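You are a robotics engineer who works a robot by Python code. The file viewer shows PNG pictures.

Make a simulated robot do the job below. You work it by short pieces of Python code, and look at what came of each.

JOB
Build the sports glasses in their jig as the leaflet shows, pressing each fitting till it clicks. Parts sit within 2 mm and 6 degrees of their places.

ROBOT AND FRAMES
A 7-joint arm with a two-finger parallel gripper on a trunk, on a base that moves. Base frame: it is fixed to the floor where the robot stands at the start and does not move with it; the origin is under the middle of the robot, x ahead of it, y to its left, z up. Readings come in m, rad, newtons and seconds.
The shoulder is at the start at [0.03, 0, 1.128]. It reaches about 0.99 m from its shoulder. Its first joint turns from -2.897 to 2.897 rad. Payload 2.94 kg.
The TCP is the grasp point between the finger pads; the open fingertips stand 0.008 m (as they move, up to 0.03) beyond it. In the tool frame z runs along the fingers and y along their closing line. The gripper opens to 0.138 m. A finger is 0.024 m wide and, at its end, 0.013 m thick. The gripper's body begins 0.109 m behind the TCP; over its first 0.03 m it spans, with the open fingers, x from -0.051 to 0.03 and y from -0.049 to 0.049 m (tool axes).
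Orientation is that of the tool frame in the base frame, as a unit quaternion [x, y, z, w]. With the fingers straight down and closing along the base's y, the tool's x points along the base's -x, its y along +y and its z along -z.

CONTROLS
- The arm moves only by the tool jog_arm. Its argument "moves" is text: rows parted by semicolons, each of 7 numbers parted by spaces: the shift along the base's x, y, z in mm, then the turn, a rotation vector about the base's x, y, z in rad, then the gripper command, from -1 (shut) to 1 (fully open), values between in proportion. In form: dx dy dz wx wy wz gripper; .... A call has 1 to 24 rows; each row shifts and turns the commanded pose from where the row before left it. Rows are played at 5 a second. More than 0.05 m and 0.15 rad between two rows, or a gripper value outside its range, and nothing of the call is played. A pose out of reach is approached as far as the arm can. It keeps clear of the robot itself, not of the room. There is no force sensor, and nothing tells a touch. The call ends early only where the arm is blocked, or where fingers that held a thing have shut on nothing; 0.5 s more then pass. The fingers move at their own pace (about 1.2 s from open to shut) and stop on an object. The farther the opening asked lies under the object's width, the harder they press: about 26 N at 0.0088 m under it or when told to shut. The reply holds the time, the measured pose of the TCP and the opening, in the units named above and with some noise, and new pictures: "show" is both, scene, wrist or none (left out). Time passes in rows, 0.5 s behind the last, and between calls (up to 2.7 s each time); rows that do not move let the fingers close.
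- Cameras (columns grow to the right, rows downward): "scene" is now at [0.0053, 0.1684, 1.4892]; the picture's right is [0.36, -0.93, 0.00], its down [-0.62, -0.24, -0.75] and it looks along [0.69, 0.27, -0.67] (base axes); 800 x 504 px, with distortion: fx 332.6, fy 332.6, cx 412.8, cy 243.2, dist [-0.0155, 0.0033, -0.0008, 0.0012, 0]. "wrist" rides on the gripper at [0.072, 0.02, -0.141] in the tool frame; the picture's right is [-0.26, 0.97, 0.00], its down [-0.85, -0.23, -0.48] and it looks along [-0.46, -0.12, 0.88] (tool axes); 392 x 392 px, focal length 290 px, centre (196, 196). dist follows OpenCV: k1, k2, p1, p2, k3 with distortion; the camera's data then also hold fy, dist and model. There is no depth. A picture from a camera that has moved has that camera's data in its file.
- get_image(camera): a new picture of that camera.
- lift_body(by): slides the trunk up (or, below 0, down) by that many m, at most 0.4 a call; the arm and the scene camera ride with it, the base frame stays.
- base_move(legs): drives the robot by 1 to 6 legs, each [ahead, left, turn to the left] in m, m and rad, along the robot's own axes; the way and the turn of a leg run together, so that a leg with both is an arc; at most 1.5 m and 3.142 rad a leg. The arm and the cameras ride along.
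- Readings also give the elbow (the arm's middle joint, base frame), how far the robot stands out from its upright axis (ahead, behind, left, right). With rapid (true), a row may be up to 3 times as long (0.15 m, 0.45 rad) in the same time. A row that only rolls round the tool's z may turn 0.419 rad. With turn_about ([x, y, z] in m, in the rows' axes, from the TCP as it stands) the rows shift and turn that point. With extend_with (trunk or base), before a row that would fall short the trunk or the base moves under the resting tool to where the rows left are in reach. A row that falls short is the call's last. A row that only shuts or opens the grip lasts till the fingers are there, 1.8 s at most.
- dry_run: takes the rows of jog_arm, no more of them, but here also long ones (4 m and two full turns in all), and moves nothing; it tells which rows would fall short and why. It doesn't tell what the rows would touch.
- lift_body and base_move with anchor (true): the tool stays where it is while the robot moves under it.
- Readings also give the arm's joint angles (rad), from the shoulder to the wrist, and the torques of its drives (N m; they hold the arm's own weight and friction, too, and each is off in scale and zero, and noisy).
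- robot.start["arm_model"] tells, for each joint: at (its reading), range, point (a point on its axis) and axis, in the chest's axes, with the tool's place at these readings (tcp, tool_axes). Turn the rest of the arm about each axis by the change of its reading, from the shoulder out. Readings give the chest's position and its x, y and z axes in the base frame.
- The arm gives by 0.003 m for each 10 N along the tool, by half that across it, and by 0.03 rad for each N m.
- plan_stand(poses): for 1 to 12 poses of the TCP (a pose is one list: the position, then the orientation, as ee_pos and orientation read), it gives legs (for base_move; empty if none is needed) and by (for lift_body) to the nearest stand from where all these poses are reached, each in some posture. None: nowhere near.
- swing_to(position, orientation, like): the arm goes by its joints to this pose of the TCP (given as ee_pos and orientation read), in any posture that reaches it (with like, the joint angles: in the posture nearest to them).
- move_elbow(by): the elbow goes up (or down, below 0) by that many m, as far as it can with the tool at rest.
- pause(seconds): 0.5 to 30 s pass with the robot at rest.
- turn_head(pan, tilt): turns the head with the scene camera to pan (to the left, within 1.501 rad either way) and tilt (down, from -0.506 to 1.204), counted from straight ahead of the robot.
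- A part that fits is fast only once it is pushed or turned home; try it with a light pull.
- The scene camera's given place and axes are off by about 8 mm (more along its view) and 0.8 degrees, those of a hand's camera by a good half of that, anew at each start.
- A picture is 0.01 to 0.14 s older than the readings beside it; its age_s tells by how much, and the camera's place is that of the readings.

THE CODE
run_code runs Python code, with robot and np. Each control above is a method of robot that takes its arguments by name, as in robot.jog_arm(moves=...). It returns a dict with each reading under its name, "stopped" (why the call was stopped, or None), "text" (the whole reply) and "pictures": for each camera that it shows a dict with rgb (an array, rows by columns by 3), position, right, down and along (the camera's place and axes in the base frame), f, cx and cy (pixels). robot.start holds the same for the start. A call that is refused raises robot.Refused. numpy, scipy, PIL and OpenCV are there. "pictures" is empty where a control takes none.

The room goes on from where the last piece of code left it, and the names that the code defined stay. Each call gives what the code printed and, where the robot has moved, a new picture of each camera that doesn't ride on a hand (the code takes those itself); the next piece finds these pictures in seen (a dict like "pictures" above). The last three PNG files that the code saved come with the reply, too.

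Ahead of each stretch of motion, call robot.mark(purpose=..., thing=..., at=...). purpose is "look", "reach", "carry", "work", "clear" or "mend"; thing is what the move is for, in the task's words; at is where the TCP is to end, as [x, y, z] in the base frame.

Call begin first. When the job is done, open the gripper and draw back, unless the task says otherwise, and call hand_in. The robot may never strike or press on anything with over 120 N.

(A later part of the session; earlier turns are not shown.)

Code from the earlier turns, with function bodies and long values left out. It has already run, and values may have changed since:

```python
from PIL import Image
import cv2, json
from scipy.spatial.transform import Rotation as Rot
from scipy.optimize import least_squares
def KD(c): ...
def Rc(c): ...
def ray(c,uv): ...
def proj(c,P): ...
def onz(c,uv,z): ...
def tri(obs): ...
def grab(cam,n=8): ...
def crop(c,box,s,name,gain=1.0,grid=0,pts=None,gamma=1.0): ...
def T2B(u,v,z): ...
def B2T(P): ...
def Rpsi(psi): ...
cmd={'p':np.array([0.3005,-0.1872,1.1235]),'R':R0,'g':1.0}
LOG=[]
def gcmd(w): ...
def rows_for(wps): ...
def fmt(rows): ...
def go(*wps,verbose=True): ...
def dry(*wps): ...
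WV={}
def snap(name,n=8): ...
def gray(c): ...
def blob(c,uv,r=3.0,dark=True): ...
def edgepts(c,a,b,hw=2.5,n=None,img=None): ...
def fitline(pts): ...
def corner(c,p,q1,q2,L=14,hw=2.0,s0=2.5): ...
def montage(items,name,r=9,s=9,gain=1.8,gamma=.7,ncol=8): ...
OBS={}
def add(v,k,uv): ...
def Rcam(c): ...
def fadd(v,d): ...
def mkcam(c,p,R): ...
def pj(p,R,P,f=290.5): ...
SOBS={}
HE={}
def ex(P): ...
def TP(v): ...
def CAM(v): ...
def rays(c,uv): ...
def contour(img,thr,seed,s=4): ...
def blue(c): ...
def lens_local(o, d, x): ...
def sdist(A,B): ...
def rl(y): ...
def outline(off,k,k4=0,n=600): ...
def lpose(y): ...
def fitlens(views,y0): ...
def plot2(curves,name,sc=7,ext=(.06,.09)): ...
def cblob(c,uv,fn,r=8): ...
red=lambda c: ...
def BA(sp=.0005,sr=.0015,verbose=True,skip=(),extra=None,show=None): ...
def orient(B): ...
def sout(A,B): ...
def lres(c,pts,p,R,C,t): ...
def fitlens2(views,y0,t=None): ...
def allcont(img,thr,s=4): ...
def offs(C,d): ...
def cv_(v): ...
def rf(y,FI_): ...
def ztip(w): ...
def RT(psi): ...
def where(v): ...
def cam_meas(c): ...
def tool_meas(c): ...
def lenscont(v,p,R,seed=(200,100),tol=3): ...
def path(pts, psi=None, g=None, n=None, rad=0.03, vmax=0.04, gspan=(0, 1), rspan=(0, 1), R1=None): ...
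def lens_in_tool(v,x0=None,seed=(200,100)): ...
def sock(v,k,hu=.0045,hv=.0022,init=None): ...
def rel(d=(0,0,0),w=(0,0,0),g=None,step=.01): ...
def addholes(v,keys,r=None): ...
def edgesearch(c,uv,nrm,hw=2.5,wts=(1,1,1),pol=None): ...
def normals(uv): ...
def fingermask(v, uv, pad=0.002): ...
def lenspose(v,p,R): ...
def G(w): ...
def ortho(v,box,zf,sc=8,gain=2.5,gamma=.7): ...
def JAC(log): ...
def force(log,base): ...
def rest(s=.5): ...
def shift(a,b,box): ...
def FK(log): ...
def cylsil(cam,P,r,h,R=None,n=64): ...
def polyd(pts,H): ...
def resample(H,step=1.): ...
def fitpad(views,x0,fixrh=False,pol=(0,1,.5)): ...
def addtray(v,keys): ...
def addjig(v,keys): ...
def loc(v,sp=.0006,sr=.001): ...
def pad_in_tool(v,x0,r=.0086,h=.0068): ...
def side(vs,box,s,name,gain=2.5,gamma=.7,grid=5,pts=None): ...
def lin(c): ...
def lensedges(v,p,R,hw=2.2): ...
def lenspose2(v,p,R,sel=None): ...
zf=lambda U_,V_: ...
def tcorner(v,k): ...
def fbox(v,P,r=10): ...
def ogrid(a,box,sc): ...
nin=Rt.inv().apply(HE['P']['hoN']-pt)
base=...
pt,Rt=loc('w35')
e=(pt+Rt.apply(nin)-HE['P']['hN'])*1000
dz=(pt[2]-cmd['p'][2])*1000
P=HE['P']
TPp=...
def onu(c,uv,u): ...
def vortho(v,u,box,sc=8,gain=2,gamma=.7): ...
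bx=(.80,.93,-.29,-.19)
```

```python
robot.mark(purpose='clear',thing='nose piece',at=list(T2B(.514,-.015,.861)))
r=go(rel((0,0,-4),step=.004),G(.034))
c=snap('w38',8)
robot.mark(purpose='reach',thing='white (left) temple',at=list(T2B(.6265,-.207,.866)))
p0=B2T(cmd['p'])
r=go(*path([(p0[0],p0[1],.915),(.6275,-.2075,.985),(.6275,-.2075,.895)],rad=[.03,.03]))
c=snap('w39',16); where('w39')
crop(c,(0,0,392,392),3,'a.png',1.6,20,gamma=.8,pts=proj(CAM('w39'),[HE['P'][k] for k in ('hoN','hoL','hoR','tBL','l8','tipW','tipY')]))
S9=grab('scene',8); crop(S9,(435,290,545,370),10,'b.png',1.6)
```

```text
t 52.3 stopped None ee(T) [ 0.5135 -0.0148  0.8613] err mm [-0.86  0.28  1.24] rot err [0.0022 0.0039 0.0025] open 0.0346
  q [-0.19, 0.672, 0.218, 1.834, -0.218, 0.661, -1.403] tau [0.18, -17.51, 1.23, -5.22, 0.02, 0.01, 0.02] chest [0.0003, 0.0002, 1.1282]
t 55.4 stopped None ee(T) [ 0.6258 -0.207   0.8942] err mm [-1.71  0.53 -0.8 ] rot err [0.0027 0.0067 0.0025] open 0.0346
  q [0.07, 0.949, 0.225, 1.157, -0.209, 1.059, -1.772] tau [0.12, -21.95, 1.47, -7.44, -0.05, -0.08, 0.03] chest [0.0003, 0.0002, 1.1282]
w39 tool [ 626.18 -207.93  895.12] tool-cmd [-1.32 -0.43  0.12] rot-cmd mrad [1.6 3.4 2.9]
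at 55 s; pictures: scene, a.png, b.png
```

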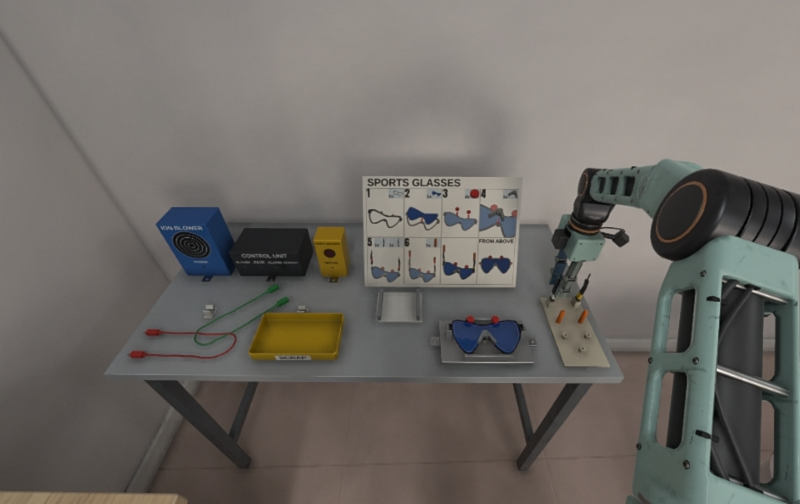

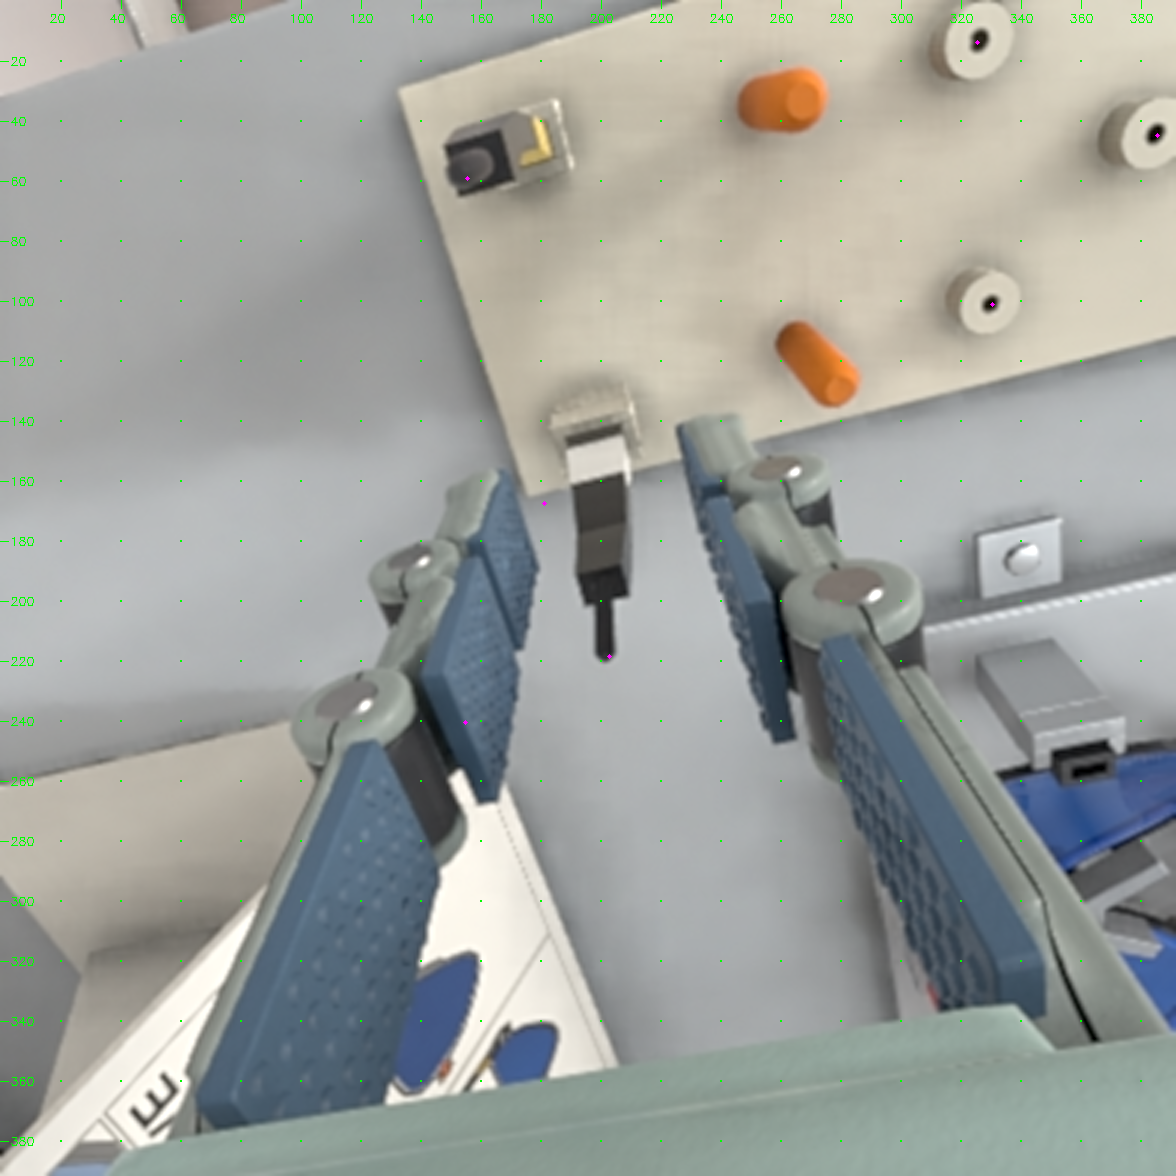

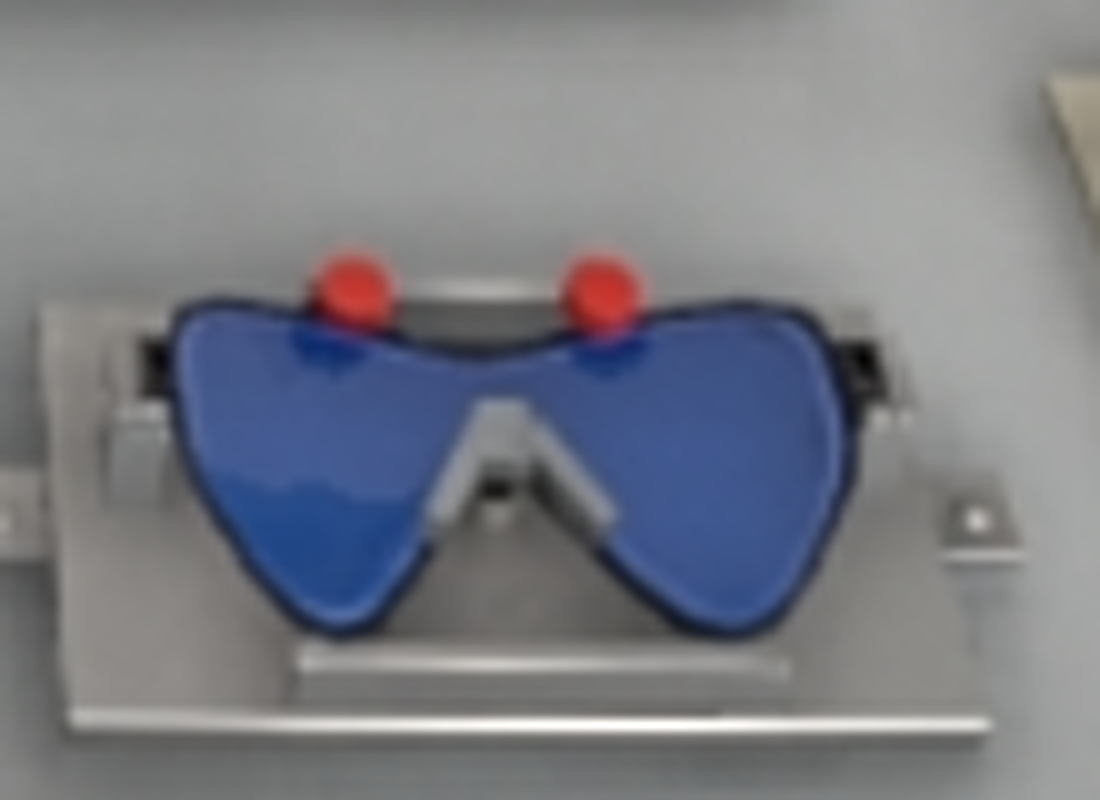

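```python
c=WV['w39']; addholes('w39',['hoL','hoN','hoR'],r=4.8)
for v in ('w0','w1'): del OBS[(v,'tBL')]
del SOBS['tBL']
add('w39','tBL',corner(c,(175,165),(168,144),(188,162),12,s0=1.5)); add('w39','tBR',corner(c,(132,29.5),(160,21),(140,55),25)); add('w23','tBR',corner(WV['w23'],(28,162),(55,155),(39,181),20))
add('w39','sR',blob(c,(361.5,255),6.5)); del OBS[('w39','sR')]
SK=('w25','w26','w27','w32','w33','w34','w35')
def ex2(P): return ex(P)+[(P['hoL'][2]-P['hoR'][2])/.0002]
BA(sp=.0005,sr=.001,extra=ex2,show=2,skip=SK); SC=HE['sc']
crop(c,(175,125,225,228),11,'a.png',2.2,5,gamma=.75)
crop(c,(140,25,200,75),16,'b.png',2,5,gamma=.75)
```

```text
hoL [-0.52 -0.03]
hoN [-0.47 -0.36]
hoR [ 0.77 -0.6 ]
cost 45.23897823873561 HE [-2.5647 -4.3714  3.1297 -3.6225  0.4616 -2.9634] sd [0.3086 0.2123 0.8112 1.3813 0.9867 0.728 ] scene [ 2.7886  1.9547  8.8434 18.7433  8.4259  1.6862]
w31 [-0.18 -0.32  0.13 -0.05 -0.08 -0.26]  ee- [-0.05  0.79  0.08]  cmd- [ 2.   -0.81 -0.22]
w39 [-0.06  0.02  0.2  -0.06  0.06 -0.24]  ee- [-0.33  0.94 -1.12]  cmd- [ 1.38  0.42 -0.32]
hL [557.83  14.63 831.37] [0.23 0.27 0.91]
hN [513.84 -15.25 827.56] [0.16 0.23 0.88]
hR [557.52 -45.4  831.33] [0.18 0.23 0.89]
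hoL [ 527.2  -212.17  815.08] [0.24 0.4  1.03]
hoN [ 490.14 -239.97  815.41] [0.3  0.35 1.1 ]
hoR [ 526.79 -268.21  815.05] [0.26 0.31 1.03]
jBL [573.41  88.87 810.78] [0.43 0.57 1.25]
jFL [459.36  89.71 809.63] [0.28 0.48 1.16]
jFR [ 457.9  -119.53  809.47] [0.39 0.51 1.28]
rL [ 526.84 -212.49  819.9 ] [0.37 0.39 1.13]
rR [ 526.59 -268.51  819.7 ] [0.28 0.32 1.1 ]
sL [524.8   66.34 855.37] [0.19 0.31 0.86]
sR [523.89 -96.83 855.33] [0.17 0.23 0.86]
tBR [ 651.54 -292.96  803.94] [0.66 0.4  1.44]
tFL [ 452.2  -187.94  803.6 ] [0.27 0.37 0.96]
tFR [ 451.5  -291.57  803.26] [0.29 0.3  1.02]
tipW [ 626.85 -206.4   922.33] [1.42 0.63 1.38]
tipY [ 626.08 -274.27  922.32] [1.41 0.84 1.37]
finger [11.9332 11.3863  0.41    1.753  32.6342] [(0.1379, np.float64(7.92)), (0.0994, np.float64(22.49)), (0.0523, np.float64(29.31))]
big res [(('w3', 'l67'), array([0.2, 0.9])), (('S', 'jBL'), array([0.1, 0.9]))]
at 55 s; pictures: a.png, b.png
```

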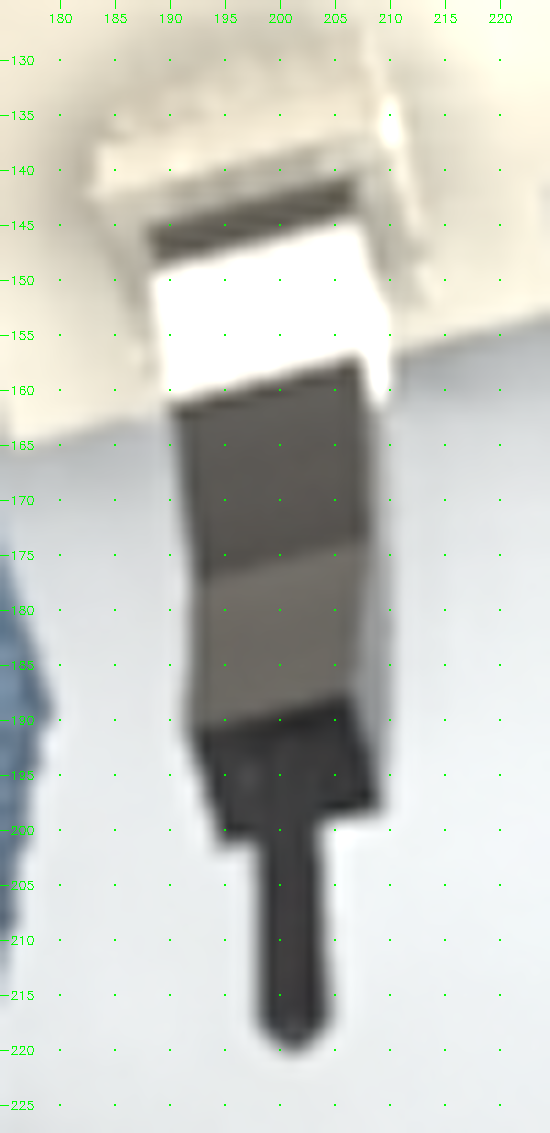

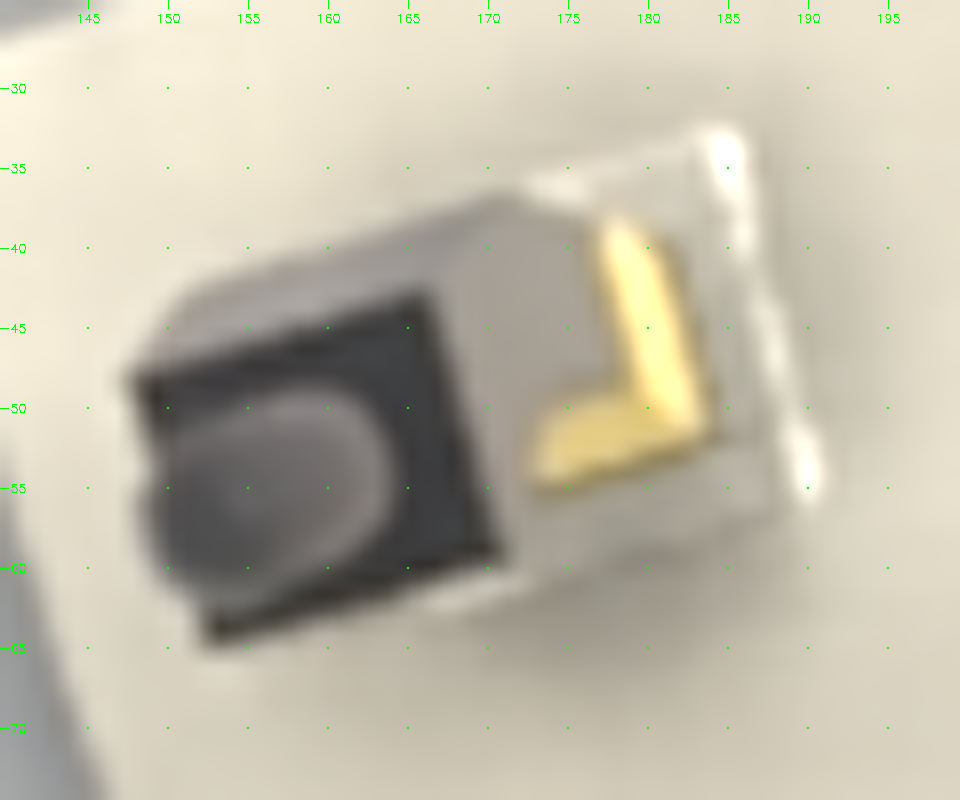

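```python
TPp['W base --']['w39']=(206.6,140.3);TPp['W base +-']['w39']=(187.7,145.2);TPp['W bandtop --']['w39']=(207.4,156.6);TPp['W bandtop +-']['w39']=(189.7,161.4);TPp['W shoulder --']['w39']=(206.2,187.4)
TPp['W shoulder +-']=dict(w39=(191.3,191.3),w23=(51,348.5));TPp['W shoulder ++']=dict(w39=(194.3,202.2),w1=(178.8,322.2));TPp['W shoulder -+']=dict(w39=(209.6,198.3),w15=(18,270.3))
TPp['W pin']=dict(w39=(201.2,217.3),w1=(173.4,337.5),w0=(386.9,290.2));TPp['Y pin']=dict(w39=(154,57),w1=(117.1,349.4),w0=(346.8,307.4))
TPp['Y shoulder --']=dict(w39=(166.3,42.2),w1=(117.8,331));TPp['Y shoulder ++']=dict(w39=(152,65.5),w1=(125,333.8))
T3={}
for k,o in TPp.items():
    T3[k],res=tri([(CAM(v),uv) for v,uv in o.items()]); print(k,(T3[k]*1000).round(1),np.abs(res).max())
pt,Rt=where('w39')
```

```text
W bandtop -- [ 621.1 -208.   852.1] 0.6
W bandtop +- [ 633.8 -207.4  851.1] 0.4
W bandtop -+ [ 621.3 -202.1  851.5] 0.5
W bandbot -- [ 620.1 -210.5  834.7] 0.5
W base -- [ 620.3 -210.4  827. ] 0.7
W base +- [ 634.6 -209.9  825.3] 0.8
W base -+ [ 620.9 -203.9  826.2] 0.7
W shoulder -- [ 623.2 -209.8  899.9] 1.1
Y bandtop -- [ 620.1 -279.2  853.3] 0.7
Y bandtop -+ [ 621.3 -273.3  851.7] 1.0
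Y base -- [ 620.7 -277.5  826.3] 0.4
Y base -+ [ 620.6 -271.   826.6] 0.5
W shoulder +- [ 631.5 -209.6  899.9] 0.1
W shoulder ++ [ 631.7 -203.1  900.1] 0.1
W shoulder -+ [ 623.3 -203.3  900. ] 0.2
W pin [ 627.3 -206.5  921.6] 0.2
Y pin [ 626.5 -274.6  921.8] 0.9
Y shoulder -- [ 623.1 -278.1  899.7] 0.7
Y shoulder ++ [ 631.2 -271.9  899.5] 0.8
w39 tool [ 626.12 -207.92  895.32] tool-cmd [-1.38 -0.42  0.32] rot-cmd mrad [1.5 3.4 2.7]
at 55 s; pictures: none, as the robot has not moved
```

```python
d=(np.array([.6274,-.2065,.8665])-pt)*1000; print(d)
r=go(rel((d[0]-.3,d[1]-.3,d[2]*.55),step=.008,g=.026),rel((d[0]-.3,d[1]-.3,d[2]),step=.007,g=.02),G(0))
c=snap('w40',16); addholes('w40',['hoL'],r=5.3); tcorner('w40','tBR'); pt,Rt=loc('w40')
WK=[k for k in T3 if k[0]=='W']
crop(c,(160,125,245,290),7,'a.png',2.5,10,gamma=.7,pts=proj(CAM('w40'),[T3[k] for k in WK]))
```

```text
[  1.2835   1.4153 -28.8243]
t 57.0 stopped None ee(T) [ 0.6276 -0.2067  0.8662] err mm [-0.88 -0.33  0.02] rot err [ 0.0023 -0.0033  0.0037] open 0.0132
  q [0.066, 0.991, 0.222, 1.168, -0.216, 1.002, -1.766] tau [0.16, -22.72, 1.24, -7.09, 0.02, -0.05, 0.06] chest [0.0004, 0.0002, 1.1282]
hoL [-0.26  0.41]
tBR [0.46 0.97]
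loc [-0.   -0.36  0.31 -0.1   0.05 -0.14] res {'hoL': [0.0, 0.0], 'tBR': [-0.1, -0.2]}
w40 tool [ 627.74 -206.8   866.26] tool-cmd [-0.75 -0.41  0.08] rot-cmd mrad [ 2.1 -3.9  3.7]
at 57 s; pictures: scene, a.png
```

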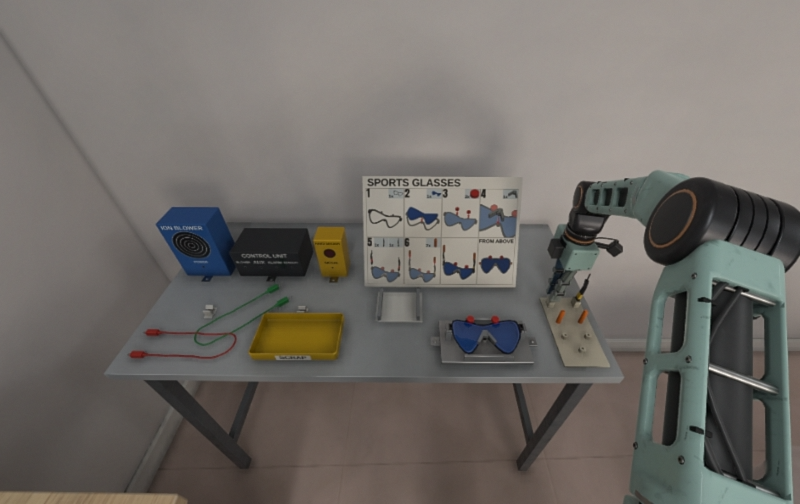

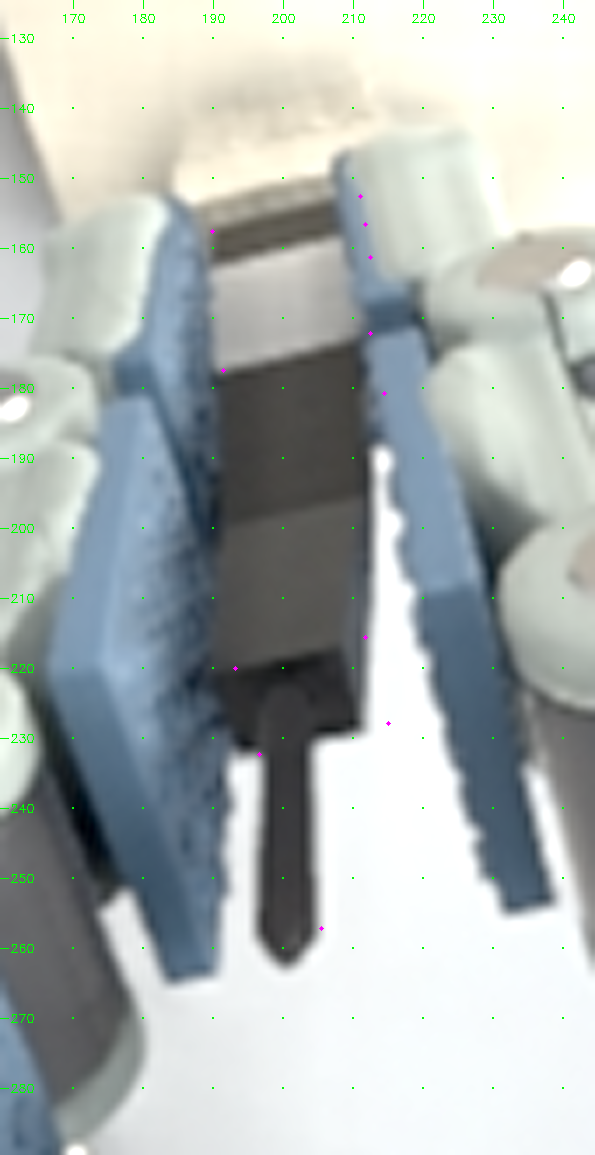

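```python
robot.mark(purpose='carry',thing='white (left) temple',at=list(T2B(.5248,.0663,.8957)))
p0=B2T(cmd['p'])
r=go(*path([(p0[0],p0[1],.955),(.5256,.0668,.955),(.5256,.0668,.927)],rad=[.04,.022],R1=Rot.from_rotvec(T2B(0,-.017,0))*cmd['R'],rspan=(.3,.8)))
c=snap('w41',16); where('w41')
crop(c,(0,0,392,392),3,'a.png',1.8,20,gamma=.8,pts=proj(CAM('w41'),[HE['P'][k] for k in ('hL','sL','jBL','jFL','l6R','l6L','l67')]))
side(['w40','w41'],(175,128,230,270),8,'b.png',gain=3,grid=5)
```

```text
t 60.2 stopped None ee(T) [0.5259 0.066  0.9266] err mm [ 0.34 -0.79 -0.4 ] rot err [-0.001   0.0042 -0.0019] open 0.0132
  q [-0.325, 0.578, 0.262, 1.763, -0.199, 0.813, -1.253] tau [0.35, -17.05, 1.33, -6.31, -0.06, -0.12, -0.03] chest [0.0004, 0.0002, 1.1276]
w41 tool [525.02  66.3  926.39] tool-cmd [-0.58 -0.5  -0.61] rot-cmd mrad [-0.2  3.5 -1. ]
at 60 s; pictures: scene, a.png, b.png
```

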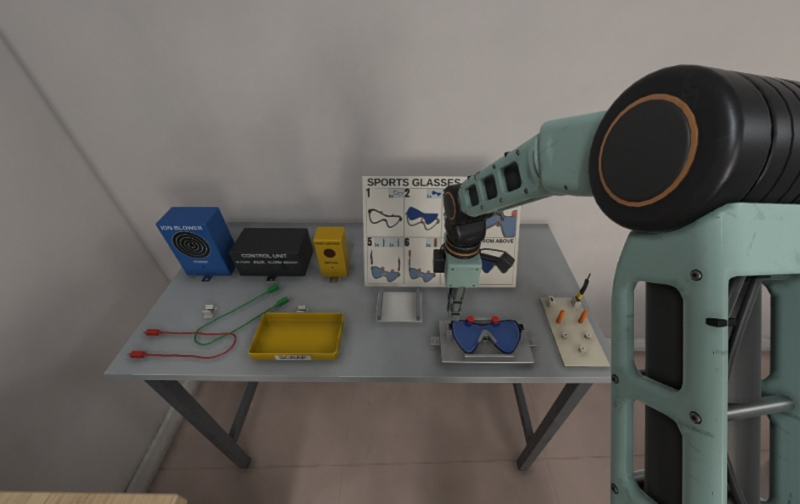

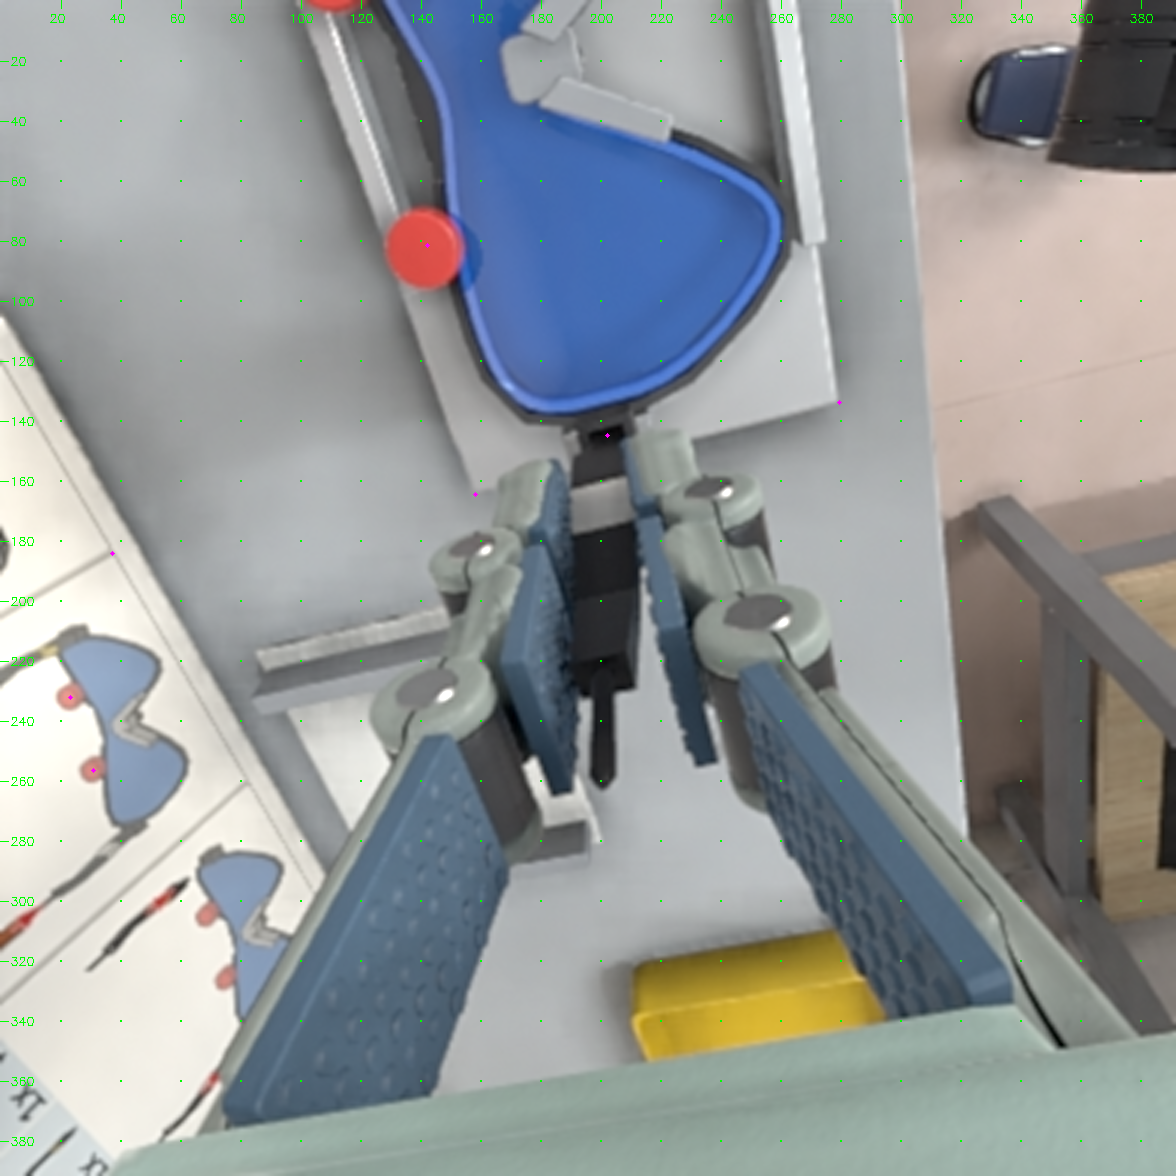

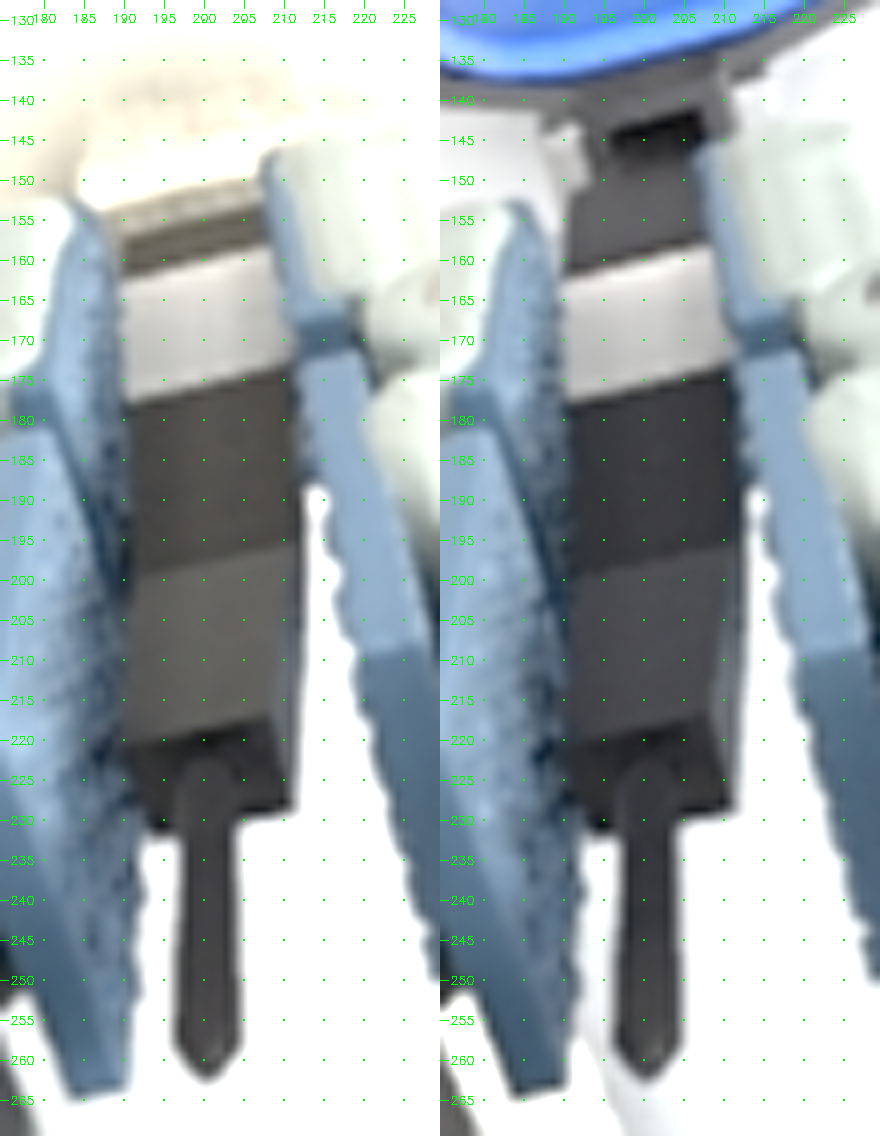

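```python
c=snap('w41',32)
HE['P']['rpL']=HE['P']['hL']+[0,0,.0035];HE['P']['rpR']=HE['P']['hR']+[0,0,.0035]
addjig('w41',['l6R','l6L','jFL']); add('w41','l67',(37.3,183.8)); del OBS[('w41','l67')]; pt,Rt=loc('w41')
print('pad',fitpad(['w41'],np.r_[HE['P']['hL']+[0,0,.0068],.0087,.0068],True), onz(CAM('w41'),cblob(c,(141,82),red,18),.835))
# temple pose in tool
p40,R40=TP('w40'); O=np.array([.6274,-.2069,.826])
ob={'W bandtop +-':(190.7,178.0),'W shoulder --':(208.2,216.3),'W shoulder -+':(211.5,228.8),'W shoulder ++':(192.8,232.8),'W pin':(200.3,258.2)}
def templefit(ob,p0,R0_,O):
    Pm=np.array([T3[k] for k in ob])-O; UV=np.array(list(ob.values()))
    def r(x): return np.r_[(pj(HE['pc'],HE['Rc'],R0_.inv().apply(O+x[:3]+Rot.from_rotvec(x[3:]).apply(Pm)-p0))-UV).ravel()/.5,x[:2]/.0004,x[2]/.0002,x[3:5]/.05,x[5]/.01]
    s=least_squares(r,np.zeros(6),x_scale=.001); print('moved by',(s.x*1000).round(2),np.abs(s.fun[:-6]).max()/2)
    return R0_.inv().apply(O+s.x[:3]-p0),R0_.inv()*Rot.from_rotvec(s.x[3:])
tin,tR=templefit(ob,p40,R40,O)
for dz in (-.010,-.021): print(dz,'foot - socket',(pt+Rt.apply(tin+tR.apply([0,0,dz]))-HE['P']['sL'])*1000)
print('temple rot',(Rt*tR).as_rotvec()*1000)
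cam=CAM('w41'); Q=lambda hu,hv,z:np.array([[hu,hv,z],[-hu,hv,z],[-hu,-hv,z],[hu,-hv,z]])
pts=np.r_[proj(cam,HE['P']['sL']+Q(.0043,.002,0)),proj(cam,pt+Rt.apply(tin+tR.apply(np.r_[Q(.004,.0017,-.021)[2:],Q(.0068,.0032,-.011)[2:]])))]
side(['w41','w41'],(183,132,217,168),20,'a.png',gain=5,gamma=.9,grid=5,pts=[None,pts])
```

```text
l6R [ 0.   -0.09]
l6L [ 0.01 -0.18]
jFL [-0.63 -0.41]
loc [-0.19  0.12  0.27  0.09  0.1  -0.22] res {'l6R': [-0.1, -0.1], 'l6L': [-0.1, -0.0], 'jFL': [0.3, 0.2]}
w41 tool [524.82  66.42 926.65] tool-cmd [-0.78 -0.38 -0.35] rot-cmd mrad [-0.1  3.6 -1.2]
pad top [558.78  15.49 833.95   8.7    6.8 ] 0.2
pad [0.5588 0.0155 0.8339 0.0087 0.0068] [0.5578 0.015  0.835 ]
moved by [ 0.    0.19  0.02  2.03 20.77 -0.71] 0.39451268080023283
-0.01 foot - socket [-0.0474  0.0749 21.0452]
-0.021 foot - socket [-0.1713  0.0742 10.0459]
temple rot [-0.0907 11.2639 -5.6364]
at 60 s; pictures: a.png
```

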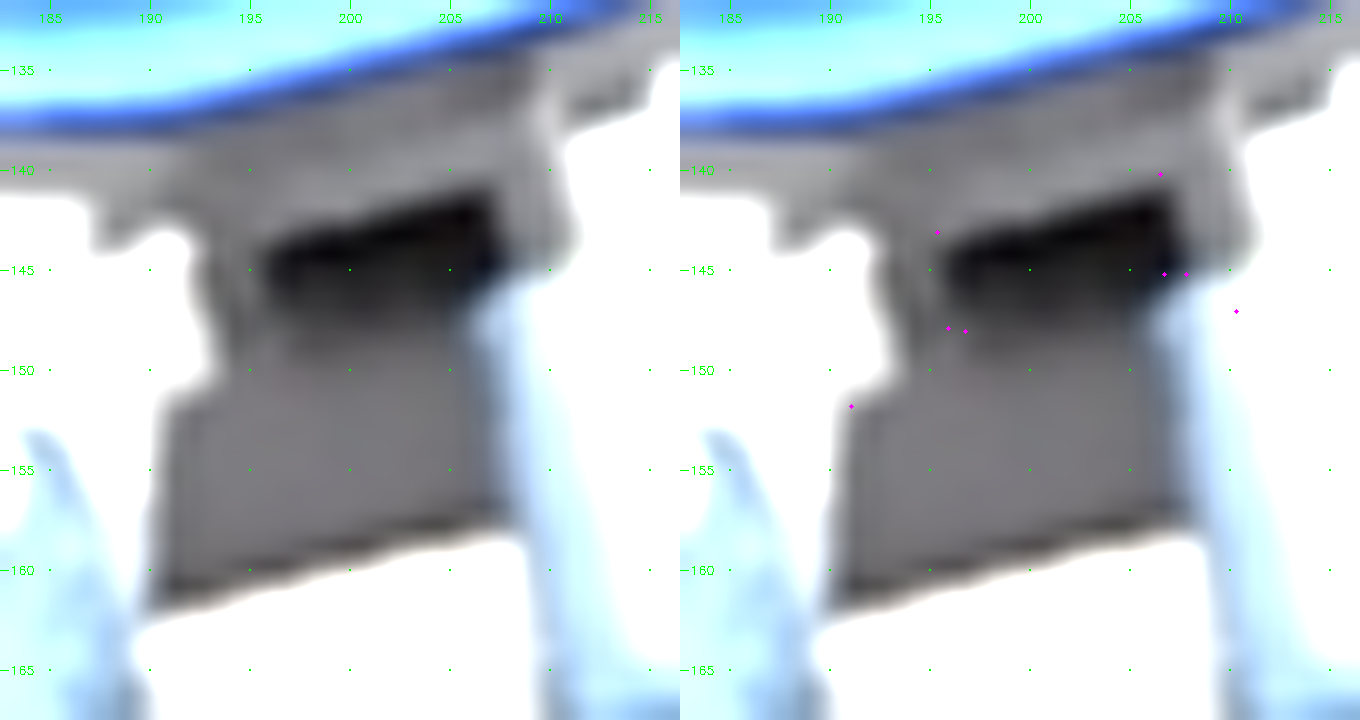

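```python
sLt=HE['P']['sL']+[-.00025,.0003,0]
HE['P']['hpL']=onz(CAM('w41'),cblob(c,(141,82),red,18),.835)
def addpad(v,k):
    uv=proj(CAM(v),HE['P'][k])[0]; u2=cblob(WV[v],uv,red,290*.0135/np.linalg.norm(HE['P'][k]-CAM(v)['position'])); add(v,k,u2)
def chkL(v):
    c=snap(v,8); addjig(v,['l6R','l6L','jFL']); addpad(v,'hpL'); pt,Rt=loc(v)
    e=(pt+Rt.apply(tin+tR.apply([0,0,-.021]))-sLt)*1000; print('tenon end - socket',e,'rot',(Rt*tR).as_rotvec()*1000); return e
r=go(rel((-.5,.25,-6.5),(0,-.008,0),step=.004))
e=chkL('w42')
if np.abs(e[:2]).max()<.7:
    base=LOG[-1]
    r=go(rel((-e[0],-e[1],-1.5),step=.005),rel((-e[0],-e[1],-e[2]-7),step=.003)); force(LOG[-1],base)
    e=chkL('w43')
    side(['w42','w43'],(175,128,230,270),8,'b.png',gain=3,grid=5)
```

```text
t 60.9 stopped None ee(T) [0.524  0.0674 0.9203] err mm [-1.09  0.35 -0.2 ] rot err [-0.0003  0.0006 -0.0019] open 0.0132
  q [-0.328, 0.581, 0.258, 1.778, -0.204, 0.785, -1.246] tau [0.4, -17.19, 1.44, -6.32, -0.02, -0.1, 0.02] chest [0.0005, 0.0002, 1.1276]
l6R [-0.95  0.08]
l6L [-0.94  0.17]
jFL [-0.61 -0.17]
loc [-0.33  0.36 -0.3  -0.01  0.36  0.2 ] res {'l6R': [0.2, -0.1], 'l6L': [0.2, -0.1], 'jFL': [0.2, 0.0], 'hpL': [-0.0, 0.0]}
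w42 tool [524.05  67.04 920.26] tool-cmd [-1.05 -0.01 -0.24] rot-cmd mrad [ 0.1  1.5 -2. ]
tenon end - socket [-0.0665  0.4126  3.6598] rot [ 0.195   1.083  -6.4439]
t 62.2 stopped None ee(T) [0.5258 0.0665 0.9101] err mm [ 0.64 -0.14  0.26] rot err [0.0013 0.0017 0.0009] open 0.0132
  q [-0.33, 0.599, 0.255, 1.784, -0.211, 0.764, -1.241] tau [-0.31, -17.12, 1.39, -6.26, -0.07, -0.05, 0.08] chest [0.0005, 0.0002, 1.1276]
force on tool ~ [ 0.2 -0.5  0.1]
l6R [ 0.22 -0.36]
l6L [ 0.21 -0.32]
jFL [-0.16 -0.57]
loc [ 0.25  0.45  0.18  0.04  0.07 -0.13] res {'l6R': [-0.1, -0.2], 'l6L': [-0.1, -0.2], 'jFL': [0.3, -0.1], 'hpL': [-0.0, 0.1]}
w43 tool [524.17  66.85 910.24] tool-cmd [-0.99  0.21  0.4 ] rot-cmd mrad [ 1.4  2.8 -1.1]
tenon end - socket [-0.0262  0.2924 -6.3689] rot [ 1.4438  2.3854 -5.4537]
at 62 s; pictures: scene, b.png
```

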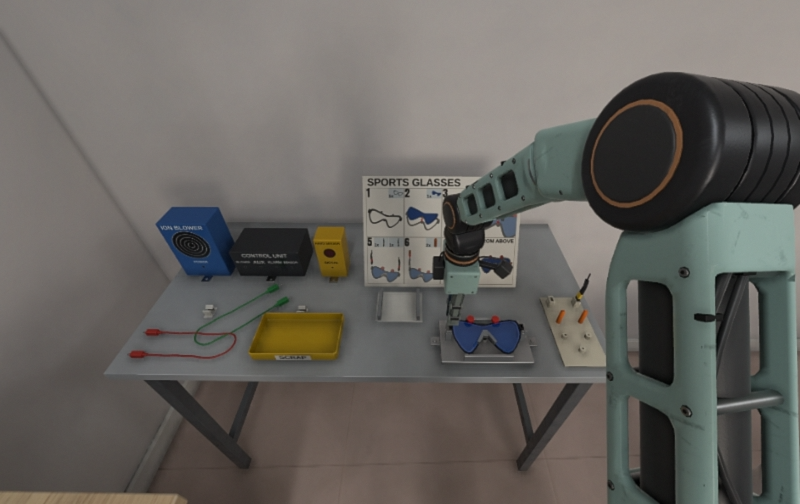

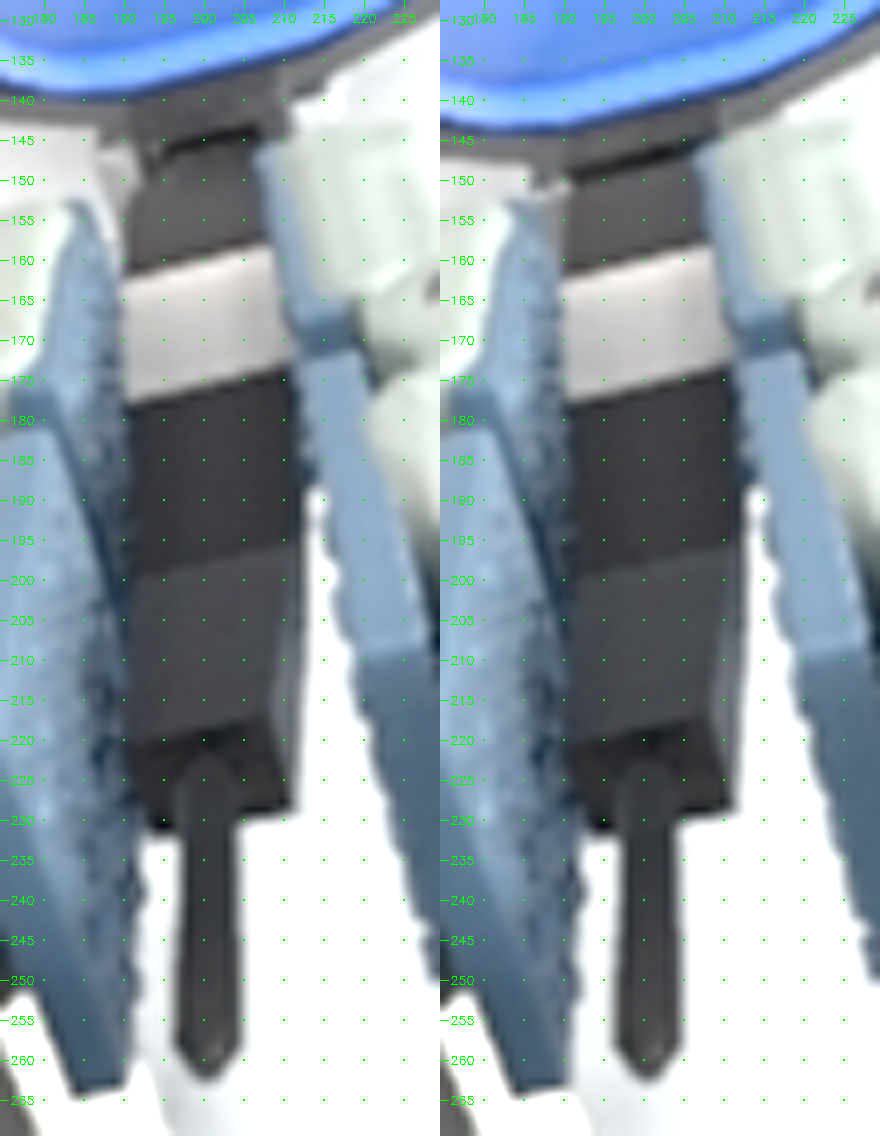

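```python
robot.mark(purpose='work',thing='white (left) temple',at=list(T2B(.5243,.0667,.9065)))
r=go(rel((0,0,-7),step=.0035)); F=force(LOG[-1],base); e=chkL('w44')
print('slip',shift(WV['w43'],WV['w44'],(193,245,210,268)))
if e[2]<-8:
    r=go(rel((0,0,-min(9,(22-F[2])/2.2)),step=.0035)); F=force(LOG[-1],base); e=chkL('w45')
    print('slip',shift(WV['w43'],WV['w45'],(193,245,210,268)))
    side(['w43','w44','w45'],(175,128,230,270),8,'b.png',gain=3,grid=5)
```

```text
t 62.9 stopped None ee(T) [0.5245 0.0672 0.9066] err mm [-0.69  0.59  3.76] rot err [-0.0003  0.0006  0.0009] open 0.0132
  q [-0.335, 0.607, 0.251, 1.784, -0.216, 0.754, -1.236] tau [-0.01, -13.78, 1.42, -5.33, 0.2, -0.33, -0.01] chest [-0.0009, 0.0011, 1.1271]
force on tool ~ [-1.5 -1.   7.5]
l6R [-0.14 -0.02]
l6L [-0.16 -0.01]
jFL [-0.29 -0.42]
loc [-0.01  0.5  -0.08  0.04  0.15 -0.34] res {'l6R': [-0.2, -0.3], 'l6L': [-0.2, -0.3], 'jFL': [0.2, -0.1], 'hpL': [0.0, 0.1]}
w44 tool [524.12  67.3  906.41] tool-cmd [-1.05  0.66  3.57] rot-cmd mrad [-0.8  1.2 -0.8]
tenon end - socket [  0.0155   0.6105 -10.1901] rot [-0.7235  0.8196 -5.178 ]
slip [ 0.0179 -0.026 ]
t 63.4 stopped None ee(T) [0.5246 0.0674 0.9064] err mm [-0.53  0.74 10.17] rot err [ 0.0008 -0.0011 -0.0019] open 0.0132
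  q [-0.335, 0.611, 0.251, 1.782, -0.218, 0.752, -1.236] tau [-0.35, -8.25, 0.11, -2.52, -0.2, -1.05, 0.05] chest [-0.0007, -0.0008, 1.1273]
force on tool ~ [-3.1 -0.8 19.9]
l6R [-0.13 -0.13]
l6L [-0.08 -0.15]
jFL [-0.98 -0.41]
loc [-0.4   0.37  0.24  0.12  0.1  -0.5 ] res {'l6R': [-0.3, -0.2], 'l6L': [-0.3, -0.2], 'jFL': [0.4, -0.0], 'hpL': [0.1, 0.1]}
w45 tool [524.1   67.39 906.04] tool-cmd [-1.06  0.76  9.81] rot-cmd mrad [-0.2 -1.3 -1.1]
tenon end - socket [  0.1537   0.7439 -10.5609] rot [-0.1219 -1.6607 -5.4643]
slip [-0.5146  0.3304]
at 63 s; pictures: scene, b.png
```

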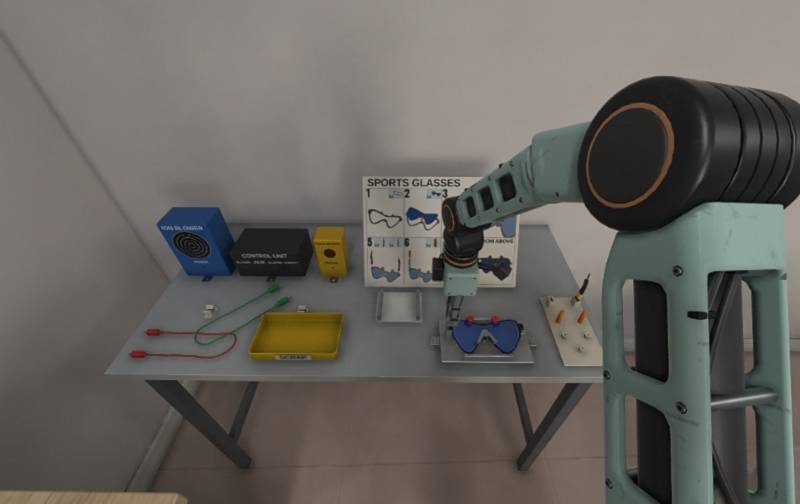

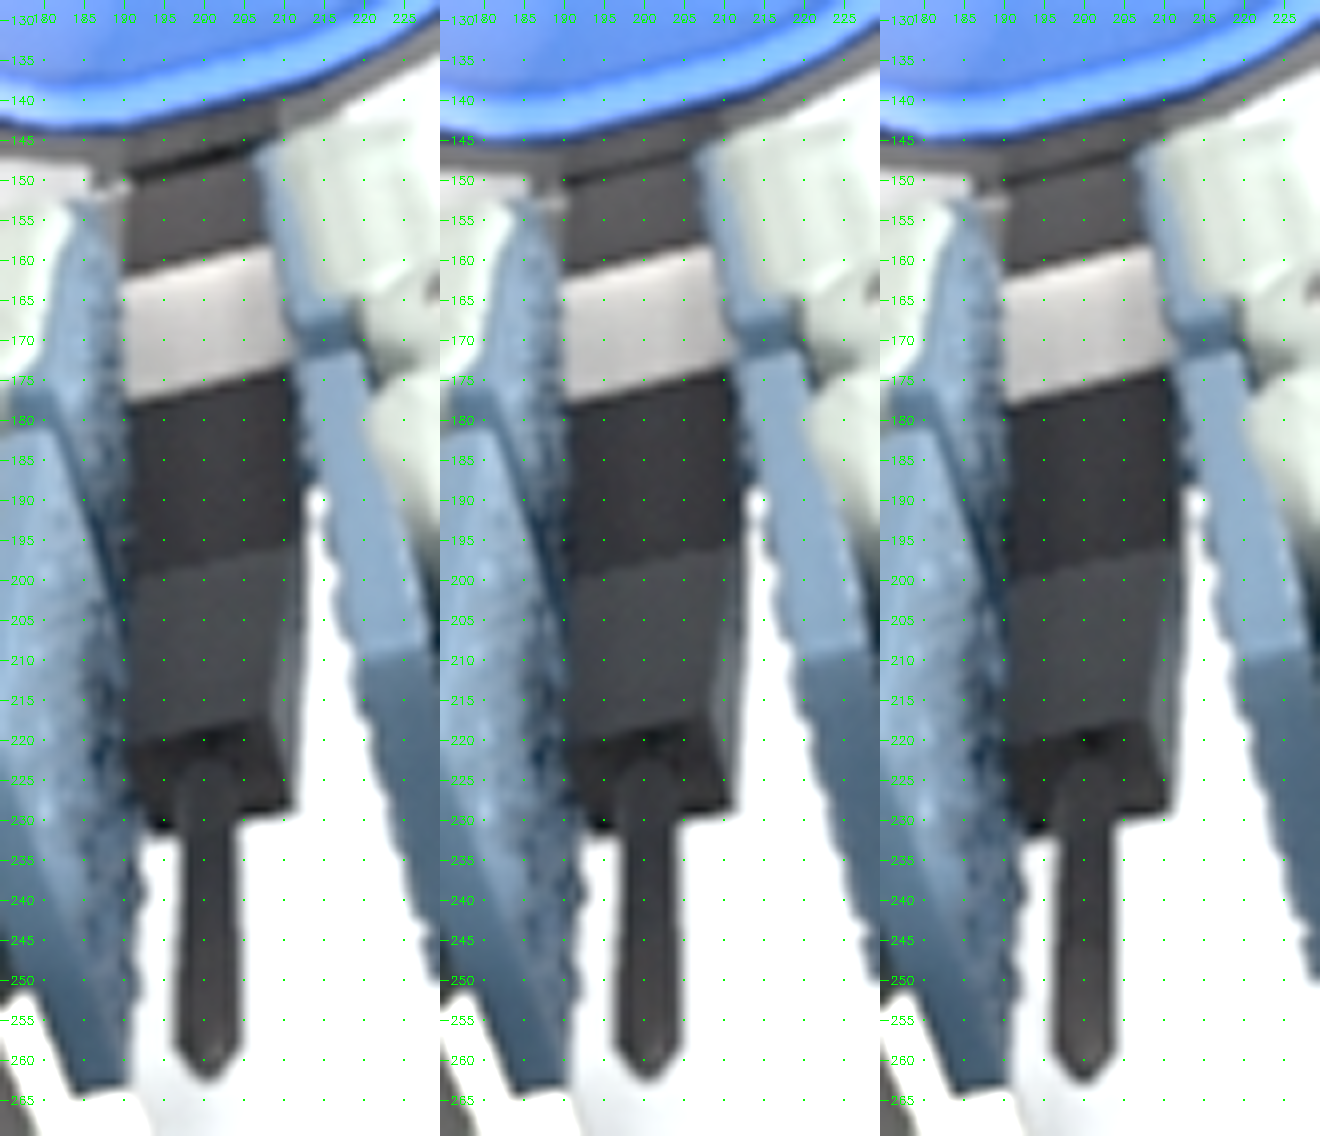

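```python
r=go(rel((0,.3,12.5),step=.005)); force(LOG[-1],base)
c=snap('w46',8); where('w46'); P=HE['P']
for k,bx in dict(rim=(175,130,205,149),padL=fbox('w45',P['hpL'],20),pin=(193,245,210,268),jFL=fbox('w45',P['jFL']),l6R=fbox('w45',P['l6R'],8)).items(): print(k,shift(WV['w45'],WV['w46'],bx))
Q_=[P['sL']+[0,-.007,-.008],P['hpL'],P['jFL'],P['l6R']]; print('if loose',proj(CAM('w46'),Q_)-proj(CAM('w45'),Q_))
side(['w45','w46'],(110,0,300,190),4,'a.png',gain=2.2,grid=20)
```

```text
t 64.4 stopped None ee(T) [0.5236 0.0678 0.9094] err mm [-1.55  0.83  0.67] rot err [ 0.0014  0.0017 -0.0019] open 0.0132
  q [-0.33, 0.602, 0.257, 1.782, -0.213, 0.763, -1.241] tau [0.13, -17.05, 1.39, -6.44, -0.03, -0.04, 0.04] chest [-0.0001, 0.0007, 1.1276]
force on tool ~ [-0.2 -0.2  0.3]
w46 tool [523.99  67.31 909.07] tool-cmd [-1.17  0.37  0.34] rot-cmd mrad [ 1.6  2.9 -0.4]
rim [0.0826 0.0217]
padL [ 0.2861 -0.2452]
pin [-0.3274  0.0242]
jFL [-1.2941 -1.4218]
l6R [ 1.6947 -1.9562]
if loose [[-0.4291 -1.2534]
 [ 0.285  -0.57  ]
 [-1.632  -1.1616]
 [ 0.9857 -1.666 ]]
at 64 s; pictures: scene, a.png
```

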